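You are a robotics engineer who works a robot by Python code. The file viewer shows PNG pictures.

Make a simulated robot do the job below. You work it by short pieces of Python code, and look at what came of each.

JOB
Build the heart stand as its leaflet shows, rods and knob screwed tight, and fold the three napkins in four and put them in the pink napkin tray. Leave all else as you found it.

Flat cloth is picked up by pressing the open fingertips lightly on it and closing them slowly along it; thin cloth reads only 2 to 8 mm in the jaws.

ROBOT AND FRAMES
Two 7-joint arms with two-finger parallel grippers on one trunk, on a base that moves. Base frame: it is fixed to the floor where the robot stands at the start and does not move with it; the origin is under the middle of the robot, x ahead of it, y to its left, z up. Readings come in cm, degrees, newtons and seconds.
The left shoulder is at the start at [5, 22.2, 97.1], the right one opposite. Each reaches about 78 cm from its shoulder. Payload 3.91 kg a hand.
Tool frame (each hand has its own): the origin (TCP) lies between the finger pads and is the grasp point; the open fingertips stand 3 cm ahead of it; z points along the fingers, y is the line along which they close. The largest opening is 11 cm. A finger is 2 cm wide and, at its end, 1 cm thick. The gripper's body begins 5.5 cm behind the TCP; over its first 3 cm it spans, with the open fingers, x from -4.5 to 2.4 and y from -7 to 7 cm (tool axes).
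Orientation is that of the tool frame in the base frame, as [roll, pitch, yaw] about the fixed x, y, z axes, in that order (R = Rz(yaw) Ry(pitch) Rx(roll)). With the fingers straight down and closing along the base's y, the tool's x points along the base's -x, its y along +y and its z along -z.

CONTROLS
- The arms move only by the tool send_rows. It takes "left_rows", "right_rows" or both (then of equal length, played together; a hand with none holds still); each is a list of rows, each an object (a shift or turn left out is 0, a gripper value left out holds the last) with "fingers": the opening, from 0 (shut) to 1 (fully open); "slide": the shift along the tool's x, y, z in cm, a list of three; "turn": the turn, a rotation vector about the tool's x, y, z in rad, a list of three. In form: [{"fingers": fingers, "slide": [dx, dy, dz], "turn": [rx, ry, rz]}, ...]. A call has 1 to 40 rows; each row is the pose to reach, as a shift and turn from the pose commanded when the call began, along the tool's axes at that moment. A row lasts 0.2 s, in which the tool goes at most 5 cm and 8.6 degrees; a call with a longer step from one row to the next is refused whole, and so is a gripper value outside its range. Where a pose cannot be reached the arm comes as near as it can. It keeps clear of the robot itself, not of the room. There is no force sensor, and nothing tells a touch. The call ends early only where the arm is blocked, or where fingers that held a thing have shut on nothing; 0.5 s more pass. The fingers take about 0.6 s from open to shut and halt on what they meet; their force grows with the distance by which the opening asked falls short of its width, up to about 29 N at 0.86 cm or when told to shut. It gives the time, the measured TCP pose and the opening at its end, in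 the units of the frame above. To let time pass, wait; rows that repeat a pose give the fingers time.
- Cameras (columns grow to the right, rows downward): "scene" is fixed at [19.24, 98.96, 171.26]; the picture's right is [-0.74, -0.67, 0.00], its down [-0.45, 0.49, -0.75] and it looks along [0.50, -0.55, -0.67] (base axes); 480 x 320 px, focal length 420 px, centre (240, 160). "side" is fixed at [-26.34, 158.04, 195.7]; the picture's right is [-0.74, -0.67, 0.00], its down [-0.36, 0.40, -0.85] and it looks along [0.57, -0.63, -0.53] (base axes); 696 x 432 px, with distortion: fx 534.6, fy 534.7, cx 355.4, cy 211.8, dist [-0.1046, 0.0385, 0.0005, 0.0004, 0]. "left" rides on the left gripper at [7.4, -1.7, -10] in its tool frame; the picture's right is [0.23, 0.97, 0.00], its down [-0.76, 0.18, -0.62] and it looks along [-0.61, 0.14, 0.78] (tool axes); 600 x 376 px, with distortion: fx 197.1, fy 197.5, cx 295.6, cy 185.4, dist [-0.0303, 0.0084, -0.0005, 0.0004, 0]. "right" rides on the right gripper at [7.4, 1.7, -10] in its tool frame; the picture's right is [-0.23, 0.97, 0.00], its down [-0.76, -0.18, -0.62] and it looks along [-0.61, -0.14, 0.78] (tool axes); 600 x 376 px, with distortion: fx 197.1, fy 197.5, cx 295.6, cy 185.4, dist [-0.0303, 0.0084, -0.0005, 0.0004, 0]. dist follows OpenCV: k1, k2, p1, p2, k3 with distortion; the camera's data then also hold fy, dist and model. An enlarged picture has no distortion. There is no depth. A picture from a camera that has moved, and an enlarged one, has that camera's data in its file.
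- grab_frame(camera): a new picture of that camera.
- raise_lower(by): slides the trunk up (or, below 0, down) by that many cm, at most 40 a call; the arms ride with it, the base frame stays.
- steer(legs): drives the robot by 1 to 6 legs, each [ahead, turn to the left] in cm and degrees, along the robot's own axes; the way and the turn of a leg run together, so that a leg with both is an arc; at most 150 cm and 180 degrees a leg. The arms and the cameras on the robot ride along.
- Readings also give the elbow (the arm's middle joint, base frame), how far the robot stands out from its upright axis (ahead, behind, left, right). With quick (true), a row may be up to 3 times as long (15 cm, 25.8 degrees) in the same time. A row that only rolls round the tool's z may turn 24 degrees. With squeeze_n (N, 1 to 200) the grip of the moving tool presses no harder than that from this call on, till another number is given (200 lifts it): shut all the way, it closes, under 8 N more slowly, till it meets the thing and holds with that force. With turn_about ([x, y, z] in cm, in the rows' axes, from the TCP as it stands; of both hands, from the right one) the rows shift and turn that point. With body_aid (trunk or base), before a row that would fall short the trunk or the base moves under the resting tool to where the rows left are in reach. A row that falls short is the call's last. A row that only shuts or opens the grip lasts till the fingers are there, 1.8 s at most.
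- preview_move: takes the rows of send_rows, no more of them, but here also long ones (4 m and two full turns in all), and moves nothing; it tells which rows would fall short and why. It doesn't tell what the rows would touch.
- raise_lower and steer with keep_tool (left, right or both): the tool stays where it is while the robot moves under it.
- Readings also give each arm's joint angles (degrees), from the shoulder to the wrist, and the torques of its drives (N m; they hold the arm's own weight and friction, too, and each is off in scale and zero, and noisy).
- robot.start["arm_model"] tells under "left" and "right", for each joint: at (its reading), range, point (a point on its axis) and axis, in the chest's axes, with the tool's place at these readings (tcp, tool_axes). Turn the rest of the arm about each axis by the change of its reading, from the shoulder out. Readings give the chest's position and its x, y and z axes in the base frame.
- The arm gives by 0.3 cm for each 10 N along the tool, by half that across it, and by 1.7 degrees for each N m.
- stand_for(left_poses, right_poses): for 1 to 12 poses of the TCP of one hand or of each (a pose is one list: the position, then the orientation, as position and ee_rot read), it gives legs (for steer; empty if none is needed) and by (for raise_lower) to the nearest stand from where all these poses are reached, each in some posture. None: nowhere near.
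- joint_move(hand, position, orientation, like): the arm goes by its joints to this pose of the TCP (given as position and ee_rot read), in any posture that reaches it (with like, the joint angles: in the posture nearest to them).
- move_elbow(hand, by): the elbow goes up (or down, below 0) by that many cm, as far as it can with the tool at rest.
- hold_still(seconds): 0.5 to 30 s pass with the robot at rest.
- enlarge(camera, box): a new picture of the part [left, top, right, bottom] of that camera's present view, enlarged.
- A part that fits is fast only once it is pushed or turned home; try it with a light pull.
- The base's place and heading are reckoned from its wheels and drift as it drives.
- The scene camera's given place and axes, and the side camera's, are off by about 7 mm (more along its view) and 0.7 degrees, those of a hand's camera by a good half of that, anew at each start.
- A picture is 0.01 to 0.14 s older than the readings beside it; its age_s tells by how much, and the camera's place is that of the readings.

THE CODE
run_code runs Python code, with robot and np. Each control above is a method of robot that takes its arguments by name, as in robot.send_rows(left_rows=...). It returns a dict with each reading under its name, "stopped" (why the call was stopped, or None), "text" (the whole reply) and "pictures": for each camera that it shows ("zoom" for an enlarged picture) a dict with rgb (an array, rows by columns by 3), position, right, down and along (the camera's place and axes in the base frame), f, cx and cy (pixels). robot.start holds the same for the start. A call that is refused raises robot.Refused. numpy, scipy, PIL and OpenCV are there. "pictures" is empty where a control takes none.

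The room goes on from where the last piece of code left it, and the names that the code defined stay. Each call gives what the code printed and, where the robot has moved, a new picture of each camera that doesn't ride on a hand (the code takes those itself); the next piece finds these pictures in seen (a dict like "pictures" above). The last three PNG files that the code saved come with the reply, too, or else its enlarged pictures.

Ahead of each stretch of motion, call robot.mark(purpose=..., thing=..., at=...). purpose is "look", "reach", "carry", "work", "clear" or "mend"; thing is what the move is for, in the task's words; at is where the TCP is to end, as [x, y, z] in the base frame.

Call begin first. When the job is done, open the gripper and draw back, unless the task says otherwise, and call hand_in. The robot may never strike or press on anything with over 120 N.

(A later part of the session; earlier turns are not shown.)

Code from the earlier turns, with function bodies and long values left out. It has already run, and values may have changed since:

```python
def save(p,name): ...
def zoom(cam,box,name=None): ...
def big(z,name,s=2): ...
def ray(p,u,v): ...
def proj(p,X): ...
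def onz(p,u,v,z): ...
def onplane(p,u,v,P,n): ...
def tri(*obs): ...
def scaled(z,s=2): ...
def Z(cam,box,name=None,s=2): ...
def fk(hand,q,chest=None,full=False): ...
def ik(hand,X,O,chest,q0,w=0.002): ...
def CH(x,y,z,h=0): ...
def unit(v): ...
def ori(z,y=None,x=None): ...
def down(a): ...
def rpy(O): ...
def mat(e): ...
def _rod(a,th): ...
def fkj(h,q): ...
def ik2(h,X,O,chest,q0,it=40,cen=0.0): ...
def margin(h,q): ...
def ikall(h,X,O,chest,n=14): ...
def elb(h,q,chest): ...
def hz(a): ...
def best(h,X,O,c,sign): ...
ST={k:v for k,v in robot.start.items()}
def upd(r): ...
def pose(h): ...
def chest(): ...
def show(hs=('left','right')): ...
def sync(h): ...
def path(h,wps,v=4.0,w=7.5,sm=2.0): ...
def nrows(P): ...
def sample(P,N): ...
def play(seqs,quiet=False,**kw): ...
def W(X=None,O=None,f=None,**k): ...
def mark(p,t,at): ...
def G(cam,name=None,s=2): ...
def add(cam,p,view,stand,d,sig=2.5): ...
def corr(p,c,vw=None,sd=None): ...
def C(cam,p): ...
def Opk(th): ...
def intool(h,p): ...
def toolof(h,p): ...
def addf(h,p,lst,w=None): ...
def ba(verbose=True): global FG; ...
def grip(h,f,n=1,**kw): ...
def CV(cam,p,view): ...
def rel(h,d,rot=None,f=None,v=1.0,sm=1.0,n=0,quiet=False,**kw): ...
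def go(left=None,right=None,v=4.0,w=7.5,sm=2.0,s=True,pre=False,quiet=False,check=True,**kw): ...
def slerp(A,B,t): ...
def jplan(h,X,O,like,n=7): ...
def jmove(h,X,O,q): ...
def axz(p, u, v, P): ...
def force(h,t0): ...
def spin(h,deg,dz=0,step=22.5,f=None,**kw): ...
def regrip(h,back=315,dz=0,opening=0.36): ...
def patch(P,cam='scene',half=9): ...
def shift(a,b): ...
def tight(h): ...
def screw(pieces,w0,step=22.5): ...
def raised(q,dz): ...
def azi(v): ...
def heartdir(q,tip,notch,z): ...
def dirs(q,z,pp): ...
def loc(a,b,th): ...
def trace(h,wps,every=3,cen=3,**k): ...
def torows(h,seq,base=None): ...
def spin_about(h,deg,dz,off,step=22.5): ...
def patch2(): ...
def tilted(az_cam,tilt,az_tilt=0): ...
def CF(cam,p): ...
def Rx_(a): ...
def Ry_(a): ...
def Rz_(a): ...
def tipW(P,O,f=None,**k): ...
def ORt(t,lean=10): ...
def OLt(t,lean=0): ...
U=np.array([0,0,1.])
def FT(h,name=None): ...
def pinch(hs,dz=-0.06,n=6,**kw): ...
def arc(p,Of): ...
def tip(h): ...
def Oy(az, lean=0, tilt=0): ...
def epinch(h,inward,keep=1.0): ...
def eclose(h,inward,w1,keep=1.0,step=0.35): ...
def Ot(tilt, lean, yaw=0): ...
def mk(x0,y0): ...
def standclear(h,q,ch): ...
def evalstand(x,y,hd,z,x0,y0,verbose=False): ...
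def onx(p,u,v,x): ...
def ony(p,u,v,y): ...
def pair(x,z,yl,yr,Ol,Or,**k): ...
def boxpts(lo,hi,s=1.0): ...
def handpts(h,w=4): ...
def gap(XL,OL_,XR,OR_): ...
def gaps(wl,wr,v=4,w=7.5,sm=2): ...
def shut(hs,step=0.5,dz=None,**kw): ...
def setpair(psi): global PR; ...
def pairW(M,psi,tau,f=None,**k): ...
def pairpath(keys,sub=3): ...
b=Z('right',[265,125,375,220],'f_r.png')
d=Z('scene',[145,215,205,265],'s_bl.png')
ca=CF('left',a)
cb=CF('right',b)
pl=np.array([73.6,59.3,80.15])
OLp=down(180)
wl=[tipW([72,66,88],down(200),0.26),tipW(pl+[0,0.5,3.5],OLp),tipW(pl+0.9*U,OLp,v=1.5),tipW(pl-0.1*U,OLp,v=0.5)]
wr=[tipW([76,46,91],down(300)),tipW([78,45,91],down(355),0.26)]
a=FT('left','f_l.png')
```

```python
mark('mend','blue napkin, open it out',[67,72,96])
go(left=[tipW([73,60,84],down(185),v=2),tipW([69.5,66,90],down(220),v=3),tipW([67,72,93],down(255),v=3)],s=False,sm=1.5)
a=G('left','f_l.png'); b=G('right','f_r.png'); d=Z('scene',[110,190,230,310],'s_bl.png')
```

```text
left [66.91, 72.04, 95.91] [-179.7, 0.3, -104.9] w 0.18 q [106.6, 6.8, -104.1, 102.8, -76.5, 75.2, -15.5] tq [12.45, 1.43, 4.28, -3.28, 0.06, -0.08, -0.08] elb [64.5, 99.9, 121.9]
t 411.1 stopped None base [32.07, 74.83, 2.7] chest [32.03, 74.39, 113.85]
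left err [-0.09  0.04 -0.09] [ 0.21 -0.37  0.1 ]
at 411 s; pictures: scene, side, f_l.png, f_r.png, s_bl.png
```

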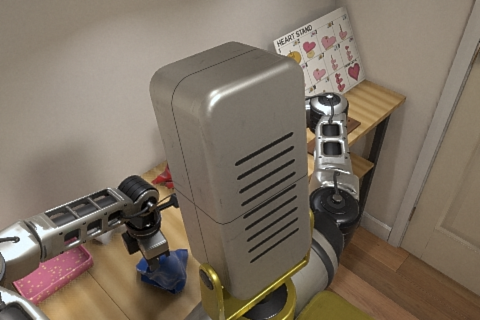

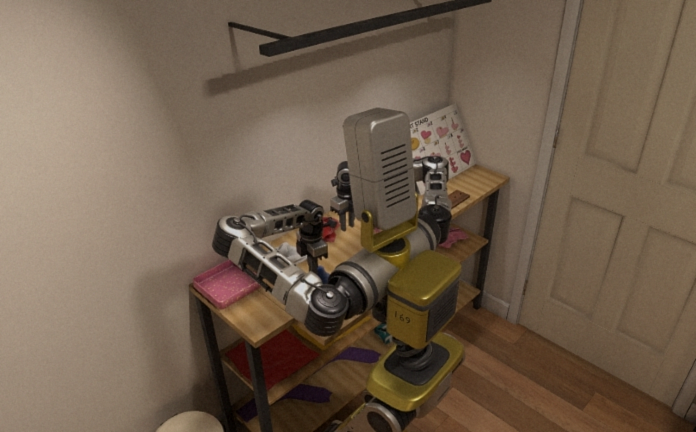

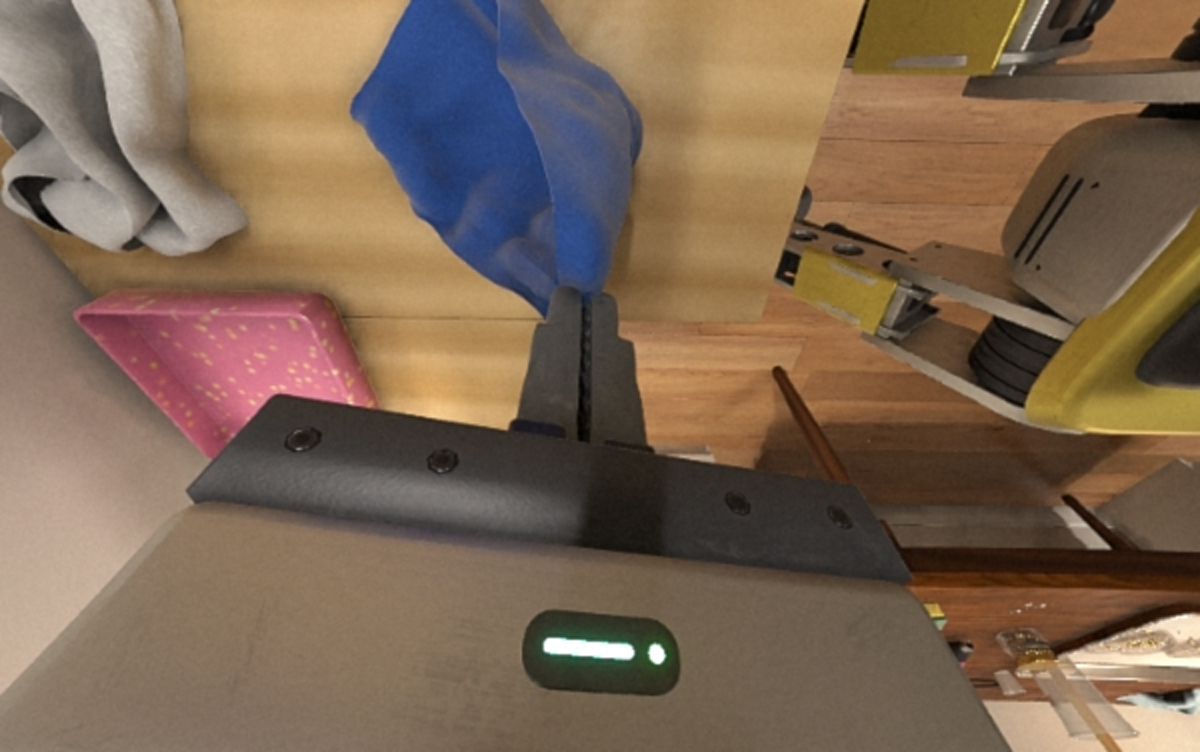

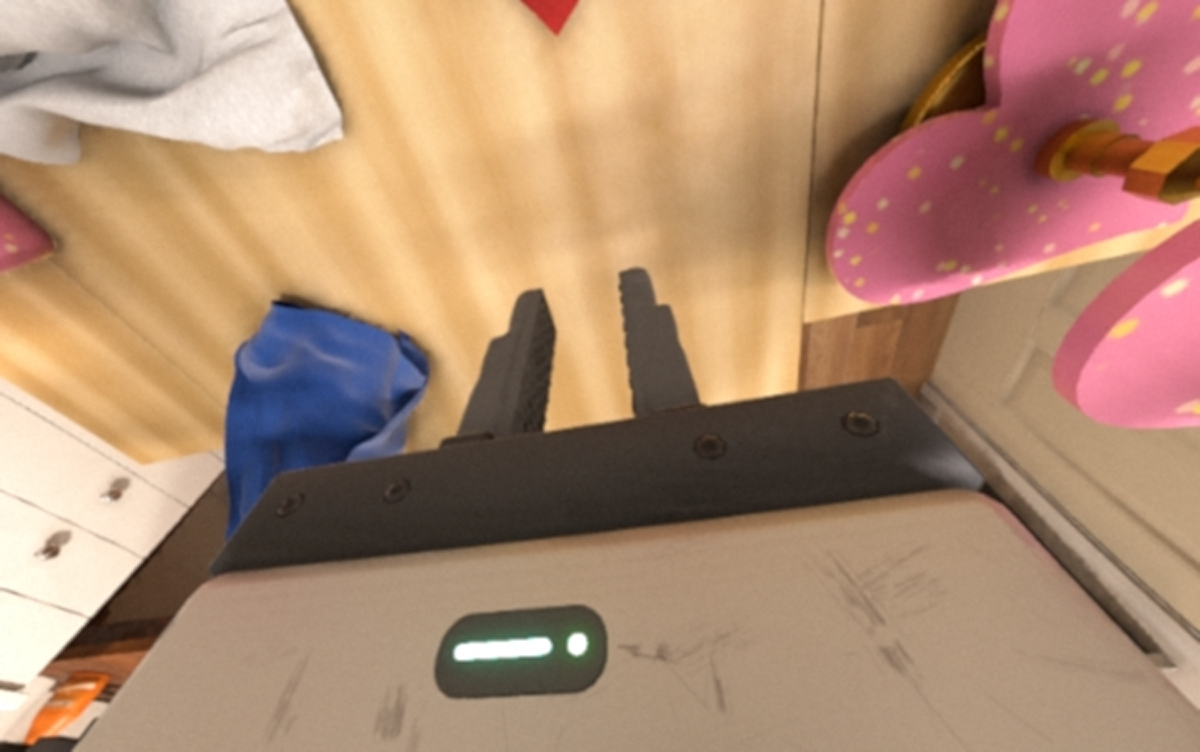

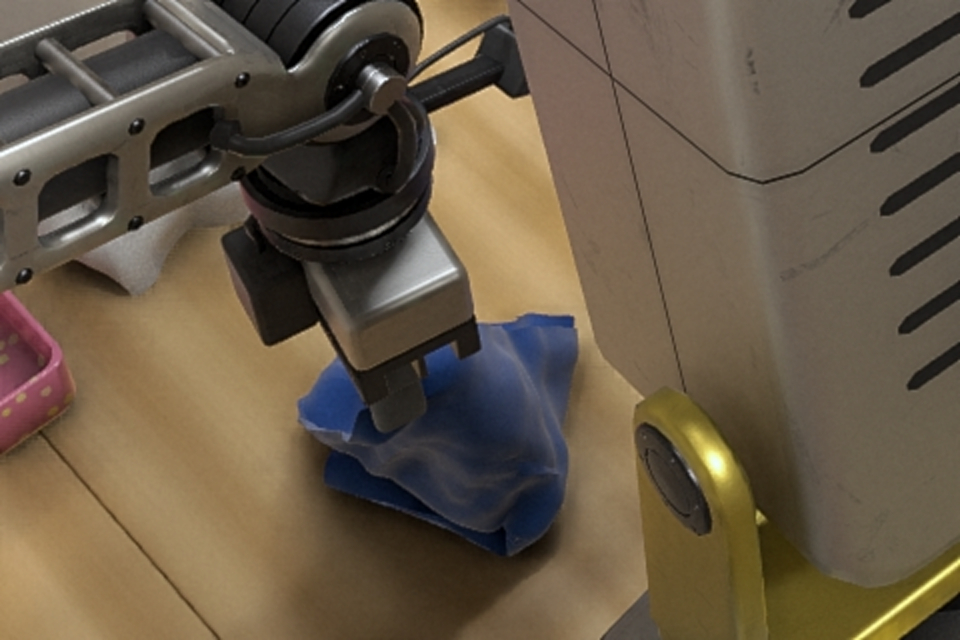

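```python
b=Z('right',[125,135,235,240],'f_r.png'); d=Z('scene',[155,215,200,260],'s_bl.png'); rw=Z('right',[0,0,190,100],'f_l.png')
```

```text
at 411 s; pictures: f_r.png, s_bl.png, f_l.png
```

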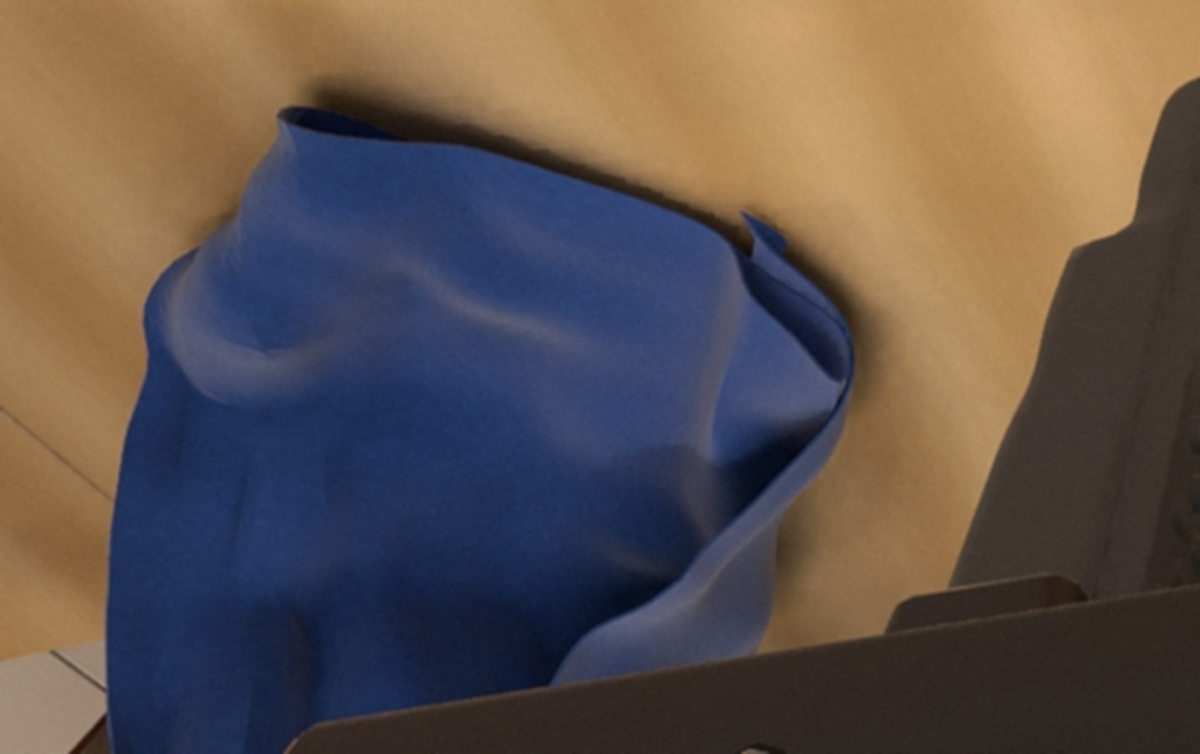

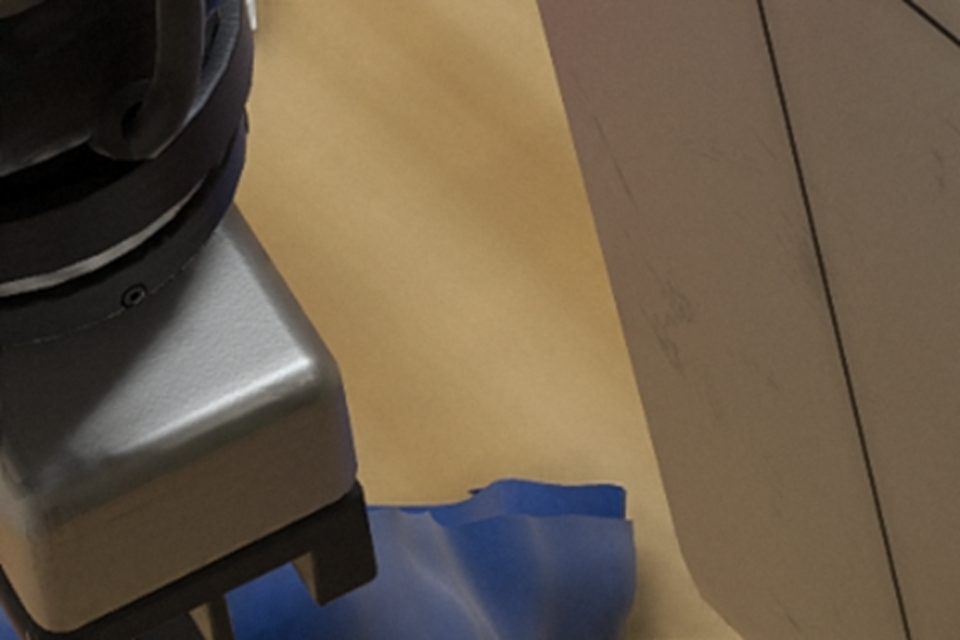

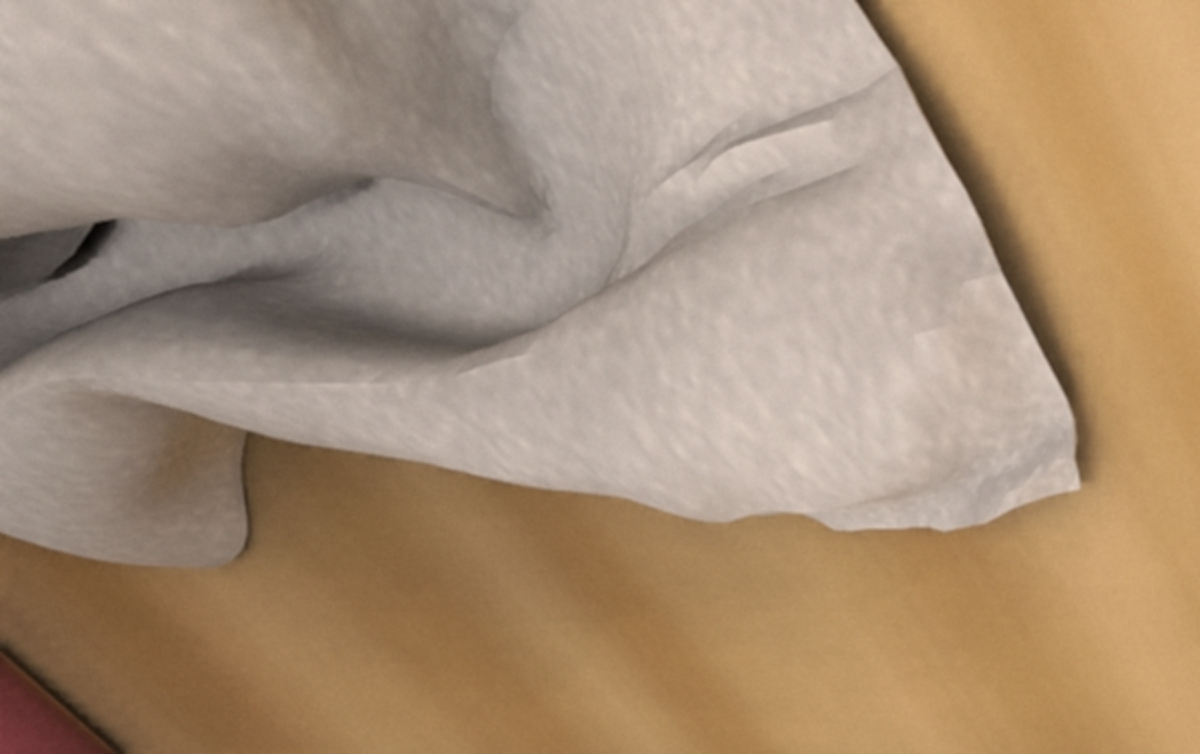

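```python
mark('mend','blue napkin, hang it from one corner',[68,72,117])
wl=[tipW([68,71,102],down(265),v=3),tipW([68,72,114],down(270),v=3)]
wr=[tipW([74,46,93],Rz_(40)@Ot(0,-15),0.4),tipW([69,52,94],Ot(0,-50),0.4)]
gaps(wl,wr); trace('right',wr); trace('left',wl)
ch=chest(); q,e=ik2('right',wr[-1]['X'],wr[-1]['O'],ch,ST['right_joint angles'],it=60,cen=3); print(standclear('right',q,ch))
go(left=wl,right=wr,pre=True)
```

```text
gaps [np.float64(12.7), np.float64(12.8), np.float64(13.1), np.float64(13.4), np.float64(13.6), np.float64(13.9), np.float64(14.2), np.float64(15.0), np.float64(16.2), np.float64(17.7), np.float64(19.4), np.float64(21.3), np.float64(23.2), np.float64(24.6), np.float64(25.2), np.float64(25.4)]
1 [77.85 45.03 94.09] [  95.   62.  -98.  100.   92.  -87. -133.] 0.0 [ 55.  28. 115.]
4 [76.43 45.19 94.86] [  96.   63.  -98.   99.   99.  -89. -117.] 0.0 [ 54.  28. 115.]
7 [74.83 45.4  95.7 ] [ 96.  66. -97.  99. 106. -89. -99.] 0.0 [ 53.  27. 115.]
10 [72.73 46.79 95.91] [ 93.  72. -96. 102. 116. -83. -88.] 0.0 [ 50.  25. 114.]
13 [70.47 48.55 95.92] [ 88.  81. -95. 108. 128. -71. -81.] 0.0 [ 46.  24. 113.]
16 [69.   49.7  95.93] [ 84.  87. -95. 113. 135. -61. -78.] 0.0 [ 43.  23. 113.]
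1 [66.99 71.96 96.61] [ 107.    7. -103.  102.  -76.   76.  -15.] 0.0 [ 64. 100. 122.]
4 [ 67.81  71.21 103.71] [114.   6. -98.  97. -67.  83. -12.] 0.0 [ 63. 100. 126.]
7 [ 68.    71.57 111.84] [122.   7. -93.  90. -59.  91. -12.] 0.0 [ 61. 100. 129.]
10 [ 68.  72. 117.] [127.   6. -92.  84. -53.  96. -14.] 0.0 [ 60.  99. 132.]
3.842207973002921
16 rows: every row is in reach
at 411 s; pictures: scene, side
```

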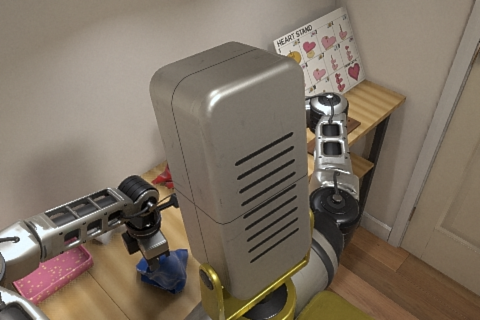

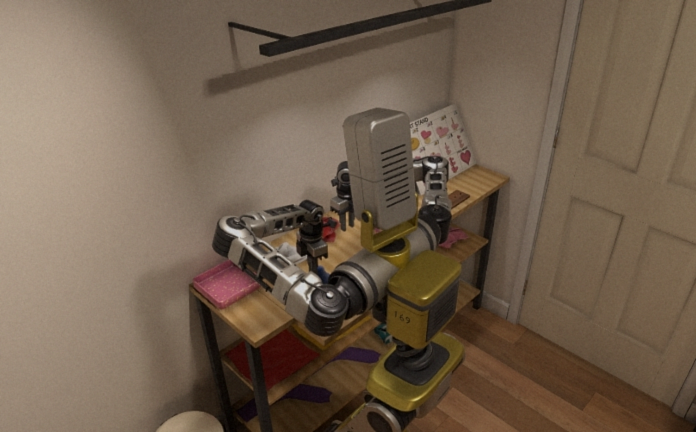

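```python
wl=[tipW([68,72,102],down(265),v=3),tipW([68,75,114],down(270),v=3)]
wr=[tipW([73,50,93],Rz_(40)@Ot(0,-12),0.4),tipW([67,59,94],Ot(0,-50),0.4)]
def tr2(h,wps,**k):
    sync(h); P=path(h,wps,**k); seq=sample(P,nrows(P)); q=np.array(ST[h+'_joint angles']); c_=[]
    for X,O,f in seq:
        q,e=ik2(h,X,O,chest(),q,it=12,cen=3); c_.append(standclear(h,q,chest()))
    print(h,'stand clearance',np.round(min(c_),1),'end q',q.round(),round(e,2))
gaps(wl,wr); tr2('right',wr)
go(left=wl,right=wr)
a=G('left','f_l.png'); b=G('right','f_r.png'); d=Z('scene',[90,150,230,310],'s_bl.png')
```

```text
gaps [np.float64(12.5), np.float64(12.2), np.float64(12.0), np.float64(11.8), np.float64(11.4), np.float64(10.8), np.float64(10.6), np.float64(11.1), np.float64(12.4), np.float64(14.0), np.float64(15.9), np.float64(17.9), np.float64(20.0), np.float64(21.1), np.float64(21.6), np.float64(21.8)]
right stand clearance 6.5 end q [ 82.  82. -94. 124. 127. -51. -65.] 0.0
left [68.12, 75.03, 116.99] [179.8, -0.1, -89.9] w 0.18 q [124.4, 11.9, -88.7, 88.5, -56.1, 98.5, -13.2] tq [11.99, 2.69, 4.0, -4.12, 0.02, 0.06, -0.06] elb [60.0, 102.2, 130.6]
right [67.06, 56.68, 95.91] [-179.8, 49.9, -89.8] w 4.35 q [84.7, 82.3, -96.6, 123.7, 127.4, -50.3, -65.2] tq [5.32, -0.84, 6.01, 0.56, 0.62, 0.18, -0.04] elb [45.5, 23.6, 113.1]
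t 414.9 stopped None base [32.07, 74.83, 2.7] chest [32.05, 74.38, 113.89]
left err [ 0.12  0.03 -0.01] [-0.1  0.2  0.1]
right err [ 0.06 -0.02 -0.02] [-0.1  -0.13  0.05]
at 417 s; pictures: scene, side, f_l.png, f_r.png, s_bl.png
```

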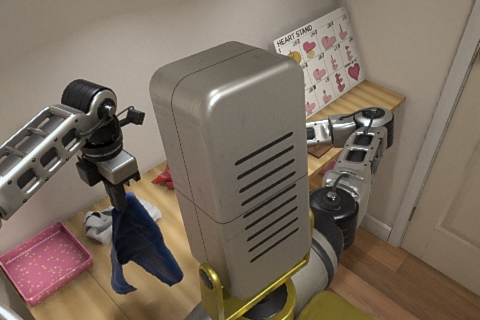

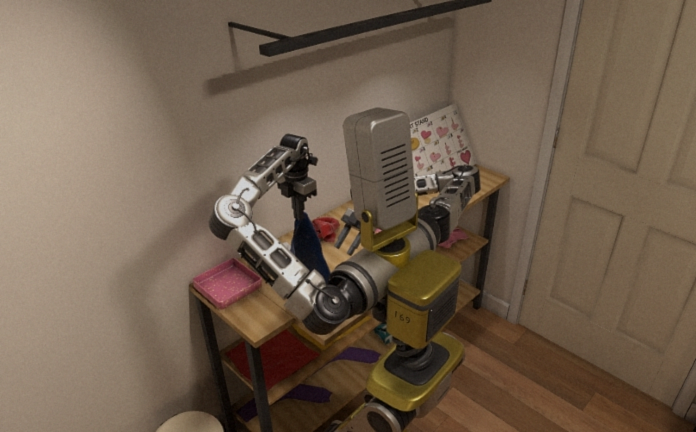

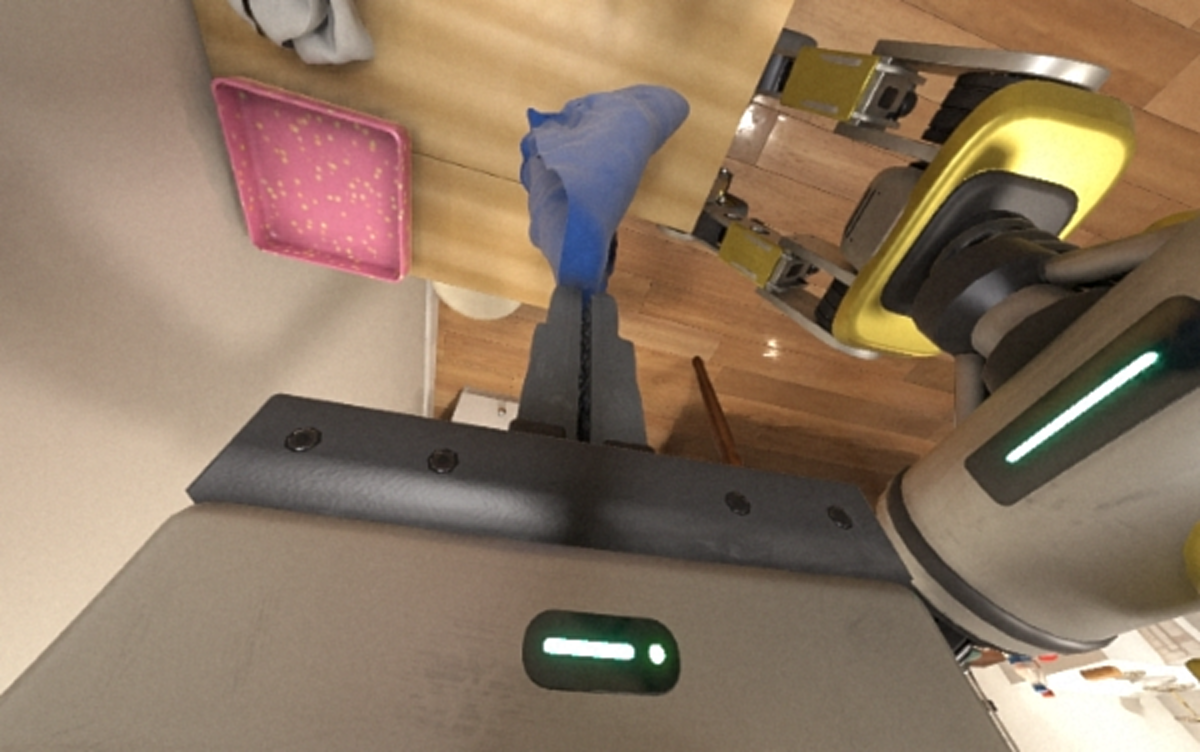

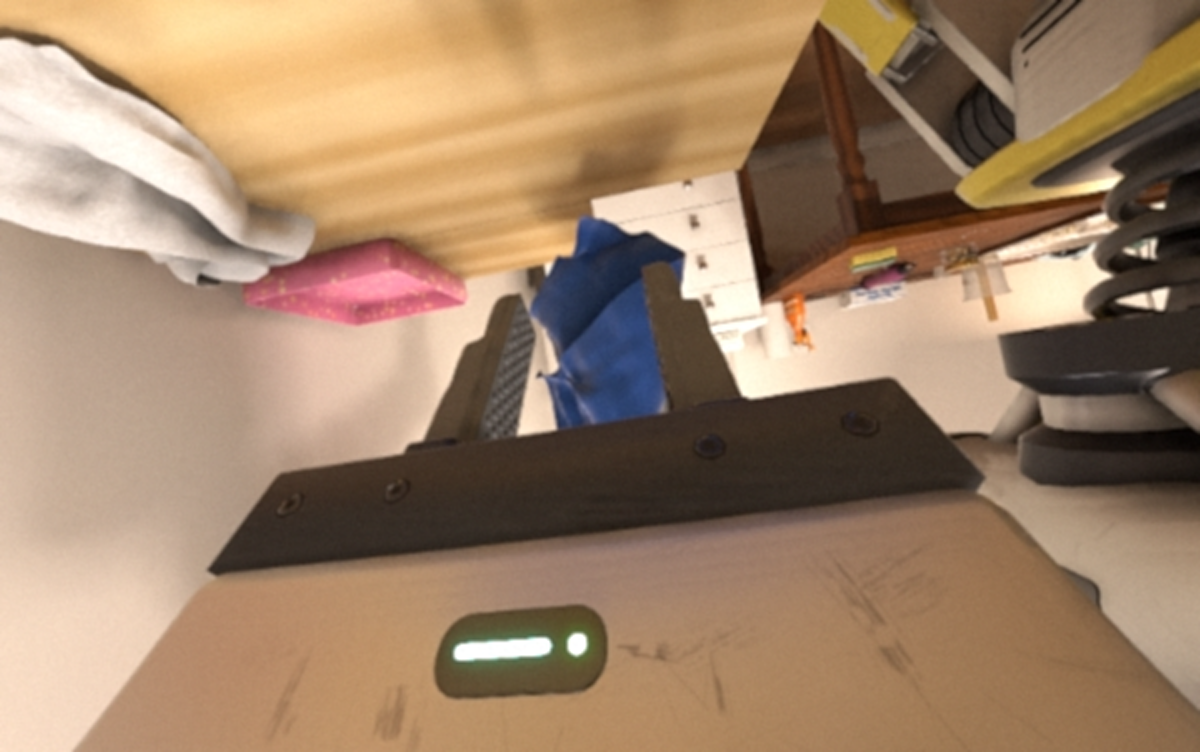

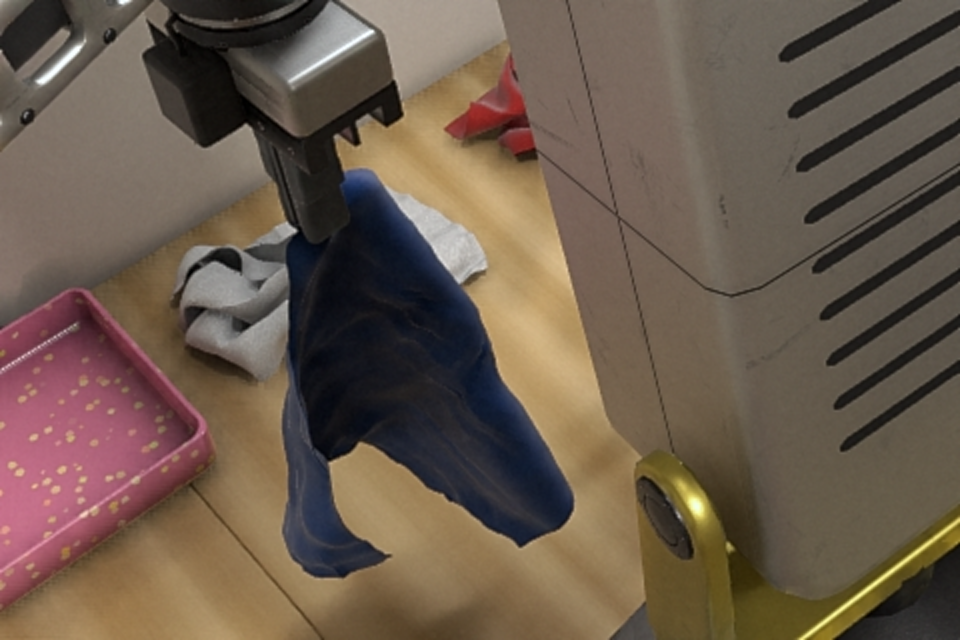

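```python
a=Z('left',[250,30,360,150],'f_l.png'); b=Z('right',[250,100,360,215],'f_r.png'); e_=Z('side',[270,200,350,290],'s_bl.png')
```

```text
at 417 s; pictures: f_l.png, f_r.png, s_bl.png
```

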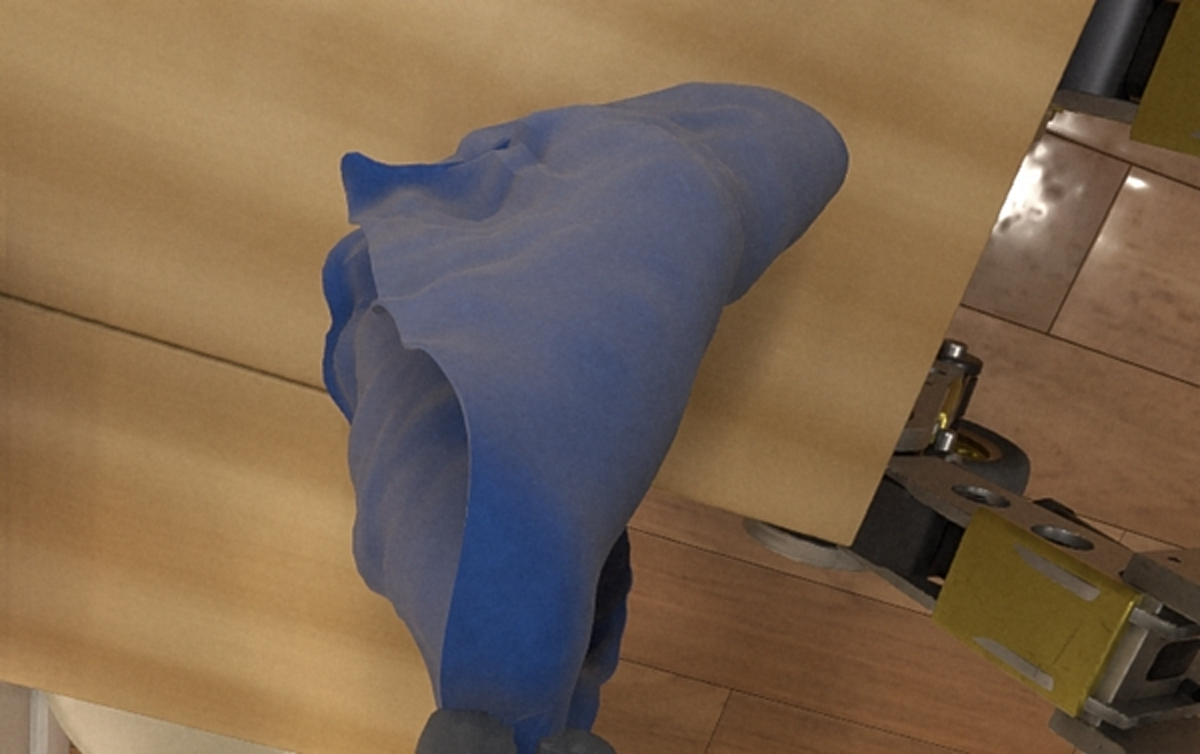

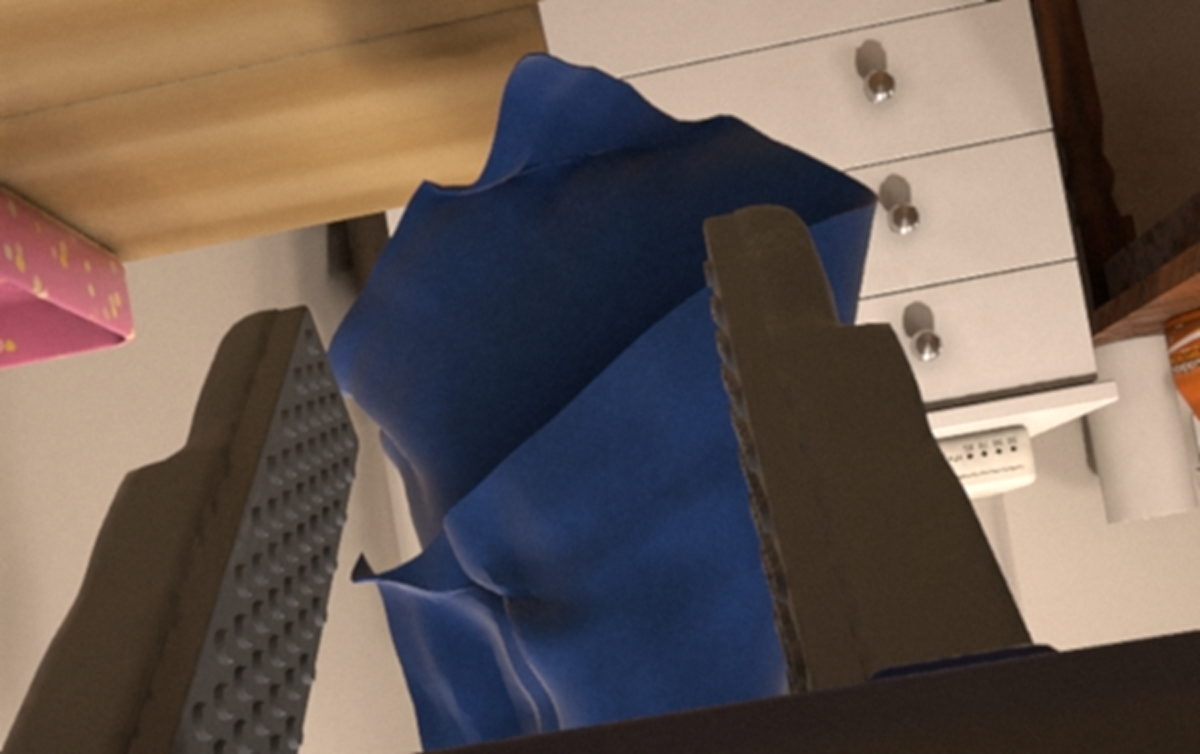

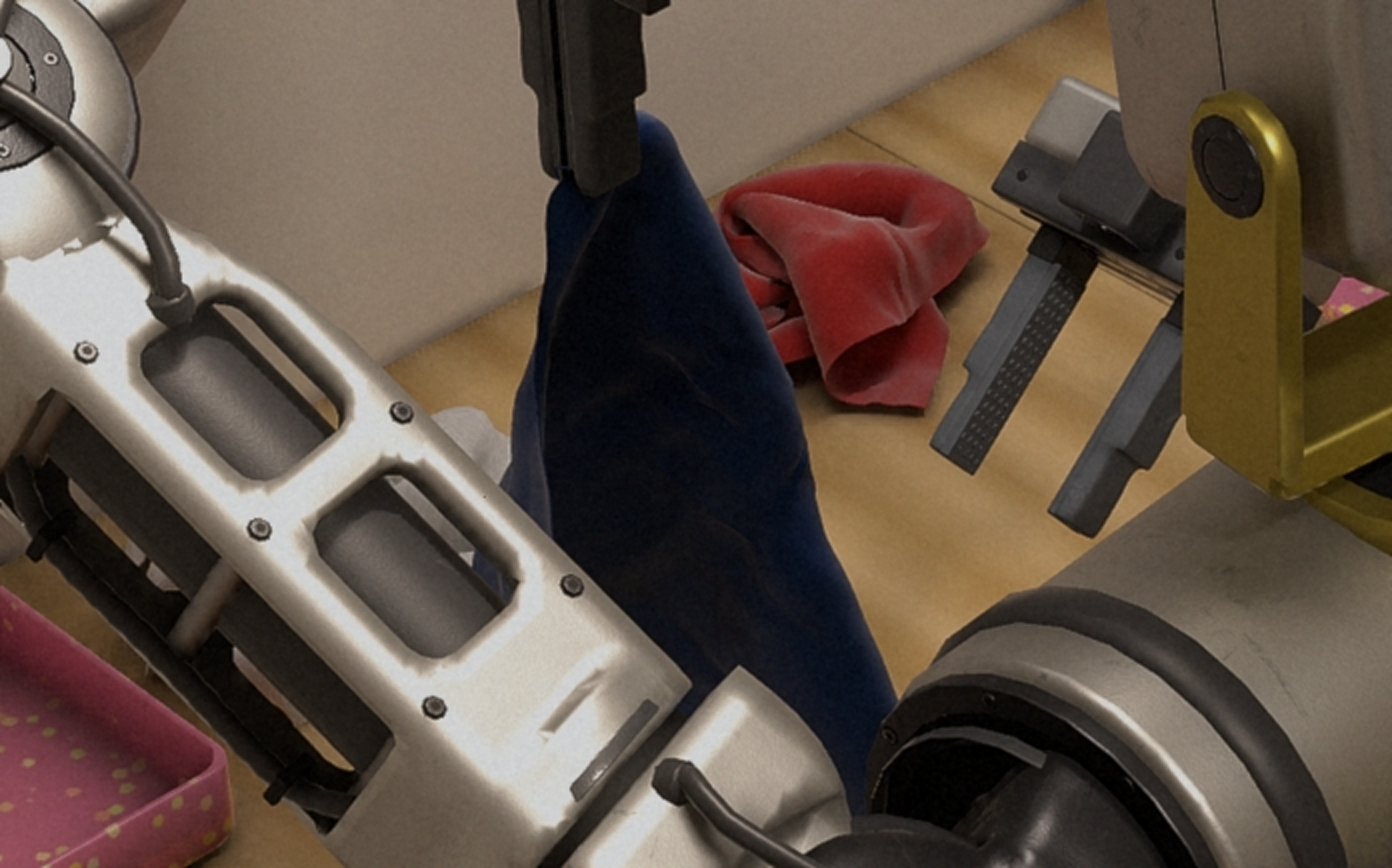

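```python
ca=CF('left',a); cb=CF('right',b)
def epi(p1,uv,p2,poly):
    """best match of pixel uv of p1 on the polyline poly of p2"""
    best=None
    for A_,B_ in zip(poly[:-1],poly[1:]):
        for t in np.linspace(0,1,30):
            q=np.array(A_)*(1-t)+np.array(B_)*t; X,r=tri((p1,*uv),(p2,*q))
            if best is None or r.max()<best[1]: best=(X.round(2),r.max().round(2),q.round())
    return best
print(tri((ca,347,155),(cb,353,578)))
for uv in [(385,600),(405,670),(424,745)]: print('A edge',epi(cb,uv,ca,[(345,160),(350,220),(368,240),(378,300),(410,345),(455,385),(468,440)]))
for uv in [(400,570),(445,525),(560,415),(700,292)]: print('C edge',epi(cb,uv,ca,[(347,155),(400,166),(455,160),(470,135),(540,112),(620,100),(700,83),(800,100),(848,160)]))
```

```text
(array([72.9 , 70.96, 95.86]), array([0.04, 0.04]))
A edge (array([72.6 , 71.96, 96.41]), np.float64(0.0), array([349., 214.]))
A edge (array([72.38, 71.85, 98.  ]), np.float64(0.0), array([352., 222.]))
A edge (array([72.17, 71.62, 99.67]), np.float64(0.0), array([354., 225.]))
C edge (array([71.88, 70.91, 95.87]), np.float64(0.01), array([393., 164.]))
C edge (array([70.71, 70.63, 95.11]), np.float64(0.0), array([449., 161.]))
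C edge (array([67.76, 68.95, 93.54]), np.float64(0.01), array([595., 104.]))
C edge (array([64.77, 68.  , 91.92]), np.float64(0.02), array([724.,  87.]))
at 417 s; pictures: none, as the robot has not moved
```

```python
show()
ps=G('side','side.png'); pc=G('scene','scene.png'); pr=G('right','right.png')
```

```text
left [68.12, 75.03, 116.99] [179.8, -0.1, -89.9] w 0.18 q [124.4, 11.9, -88.7, 88.5, -56.1, 98.5, -13.2] tq [11.99, 2.69, 4.0, -4.12, 0.02, 0.06, -0.06] elb [60.0, 102.2, 130.6]
right [67.06, 56.68, 95.91] [-179.8, 49.9, -89.8] w 4.35 q [84.7, 82.3, -96.6, 123.7, 127.4, -50.3, -65.2] tq [5.32, -0.84, 6.01, 0.56, 0.62, 0.18, -0.04] elb [45.5, 23.6, 113.1]
t 414.9 stopped None base [32.07, 74.83, 2.7] chest [32.05, 74.38, 113.89]
at 417 s; pictures: side.png, scene.png, right.png
```

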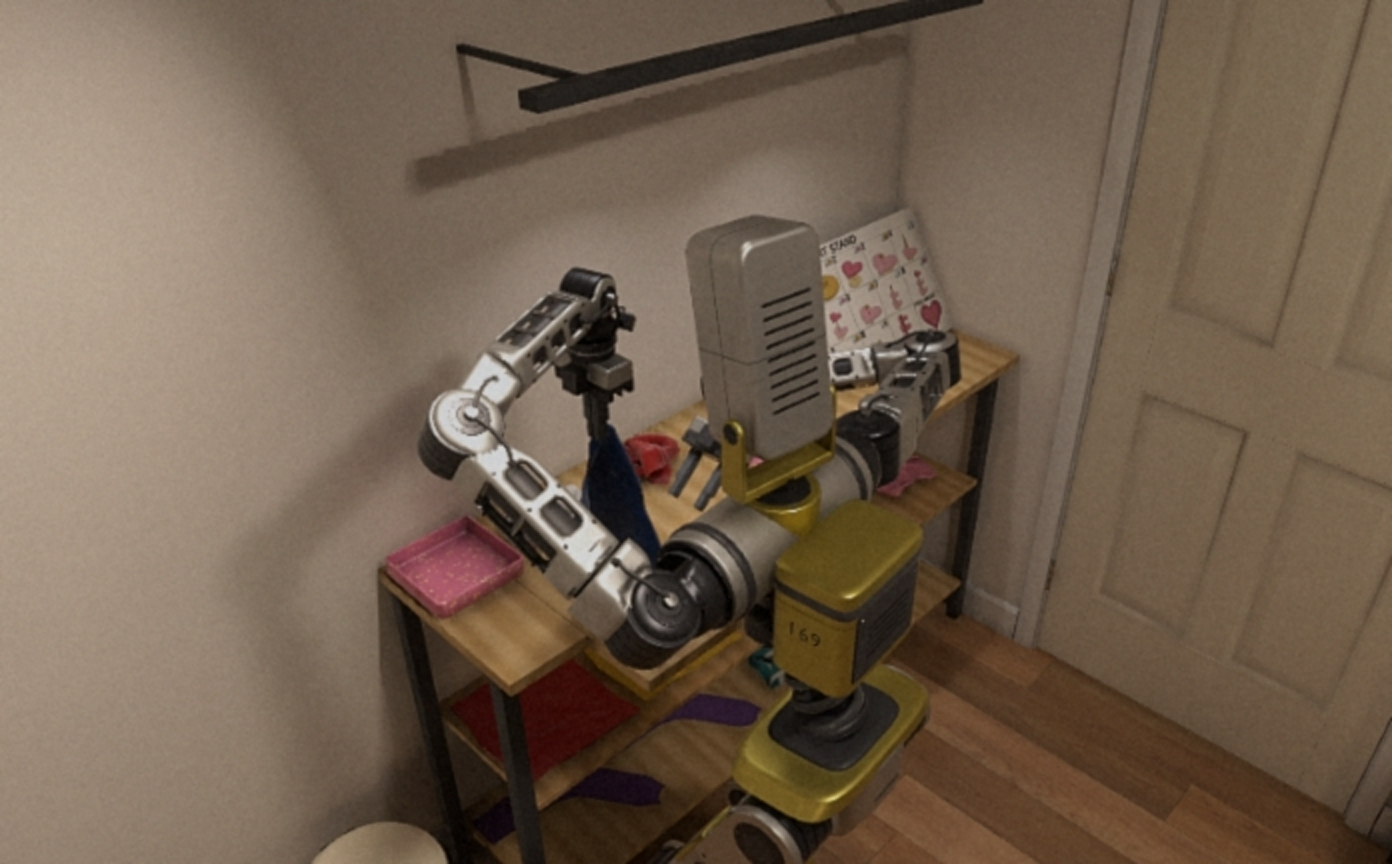

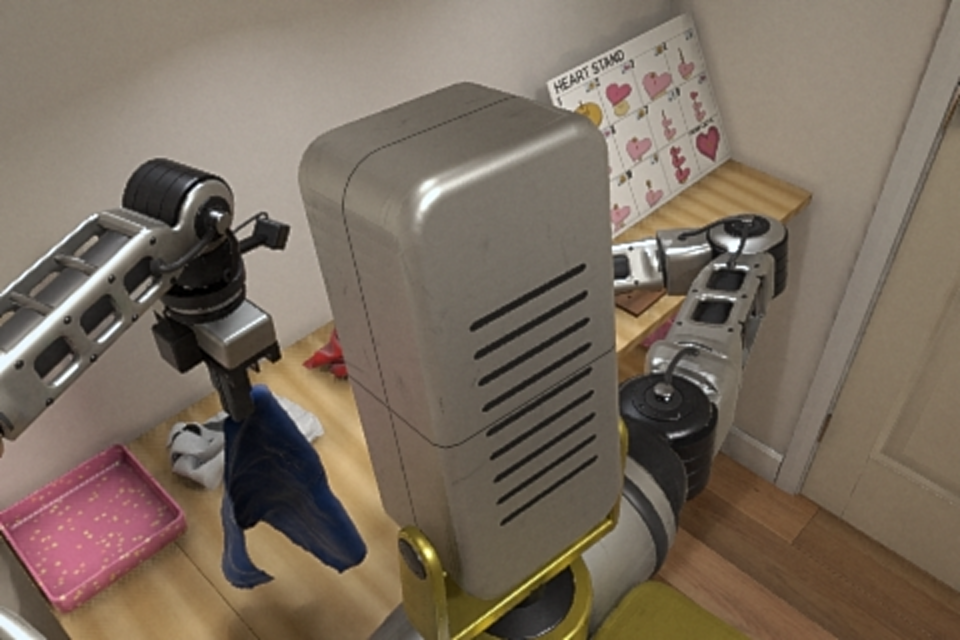

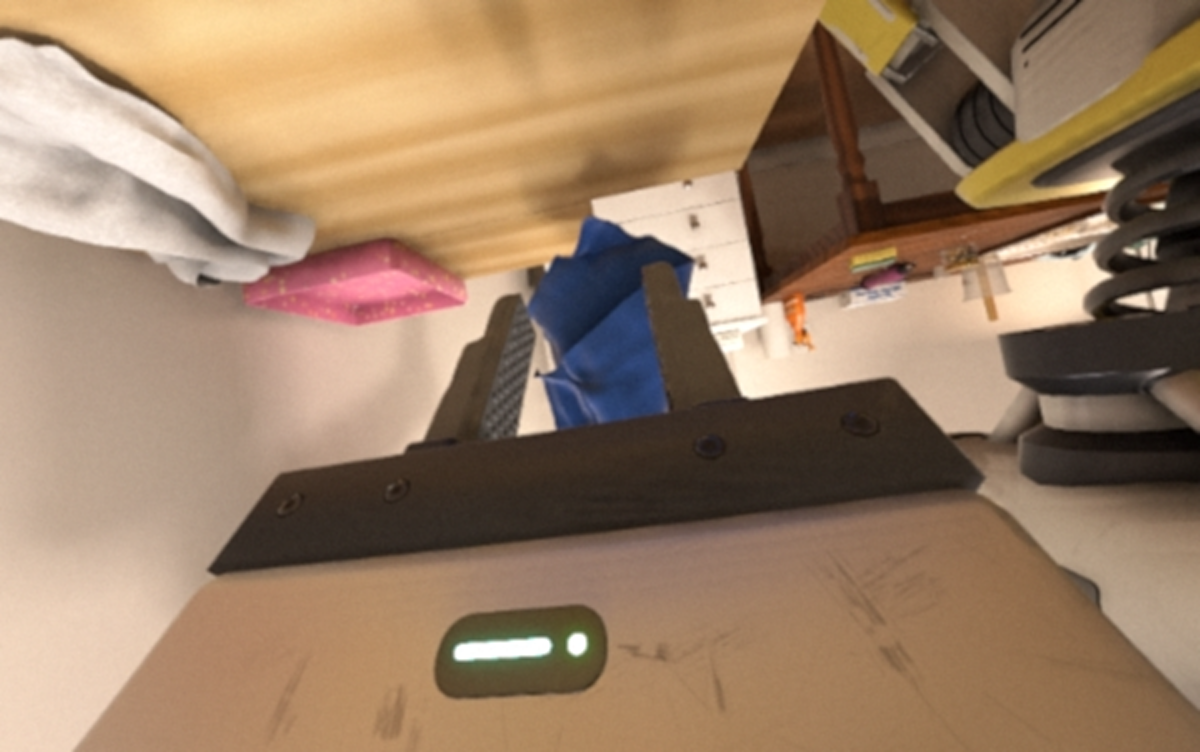

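```python
zl=Z('left',[200,60,400,240],'zl.png'); zr=Z('right',[230,90,380,225],'zr.png'); zc=Z('scene',[90,170,210,310],'zc.png')
for p,c in((zl,'left'),(zr,'right'),(zc,'scene')):
    q=CF(c,p); print(c,q['rgb'].shape,proj(q,[[72.9,70.96,95.86],[72.2,71.6,99.7],[67.8,68.95,93.5]]).round())
```

```text
left (754, 1200, 3) [[450. -23.]
 [455.  23.]
 [616. -57.]]
right (754, 1200, 3) [[392. 548.]
 [449. 692.]
 [564. 408.]]
scene (640, 960, 3) [[425. 325.]
 [409. 291.]
 [532. 387.]]
at 417 s; pictures: zl.png, zr.png, zc.png
```

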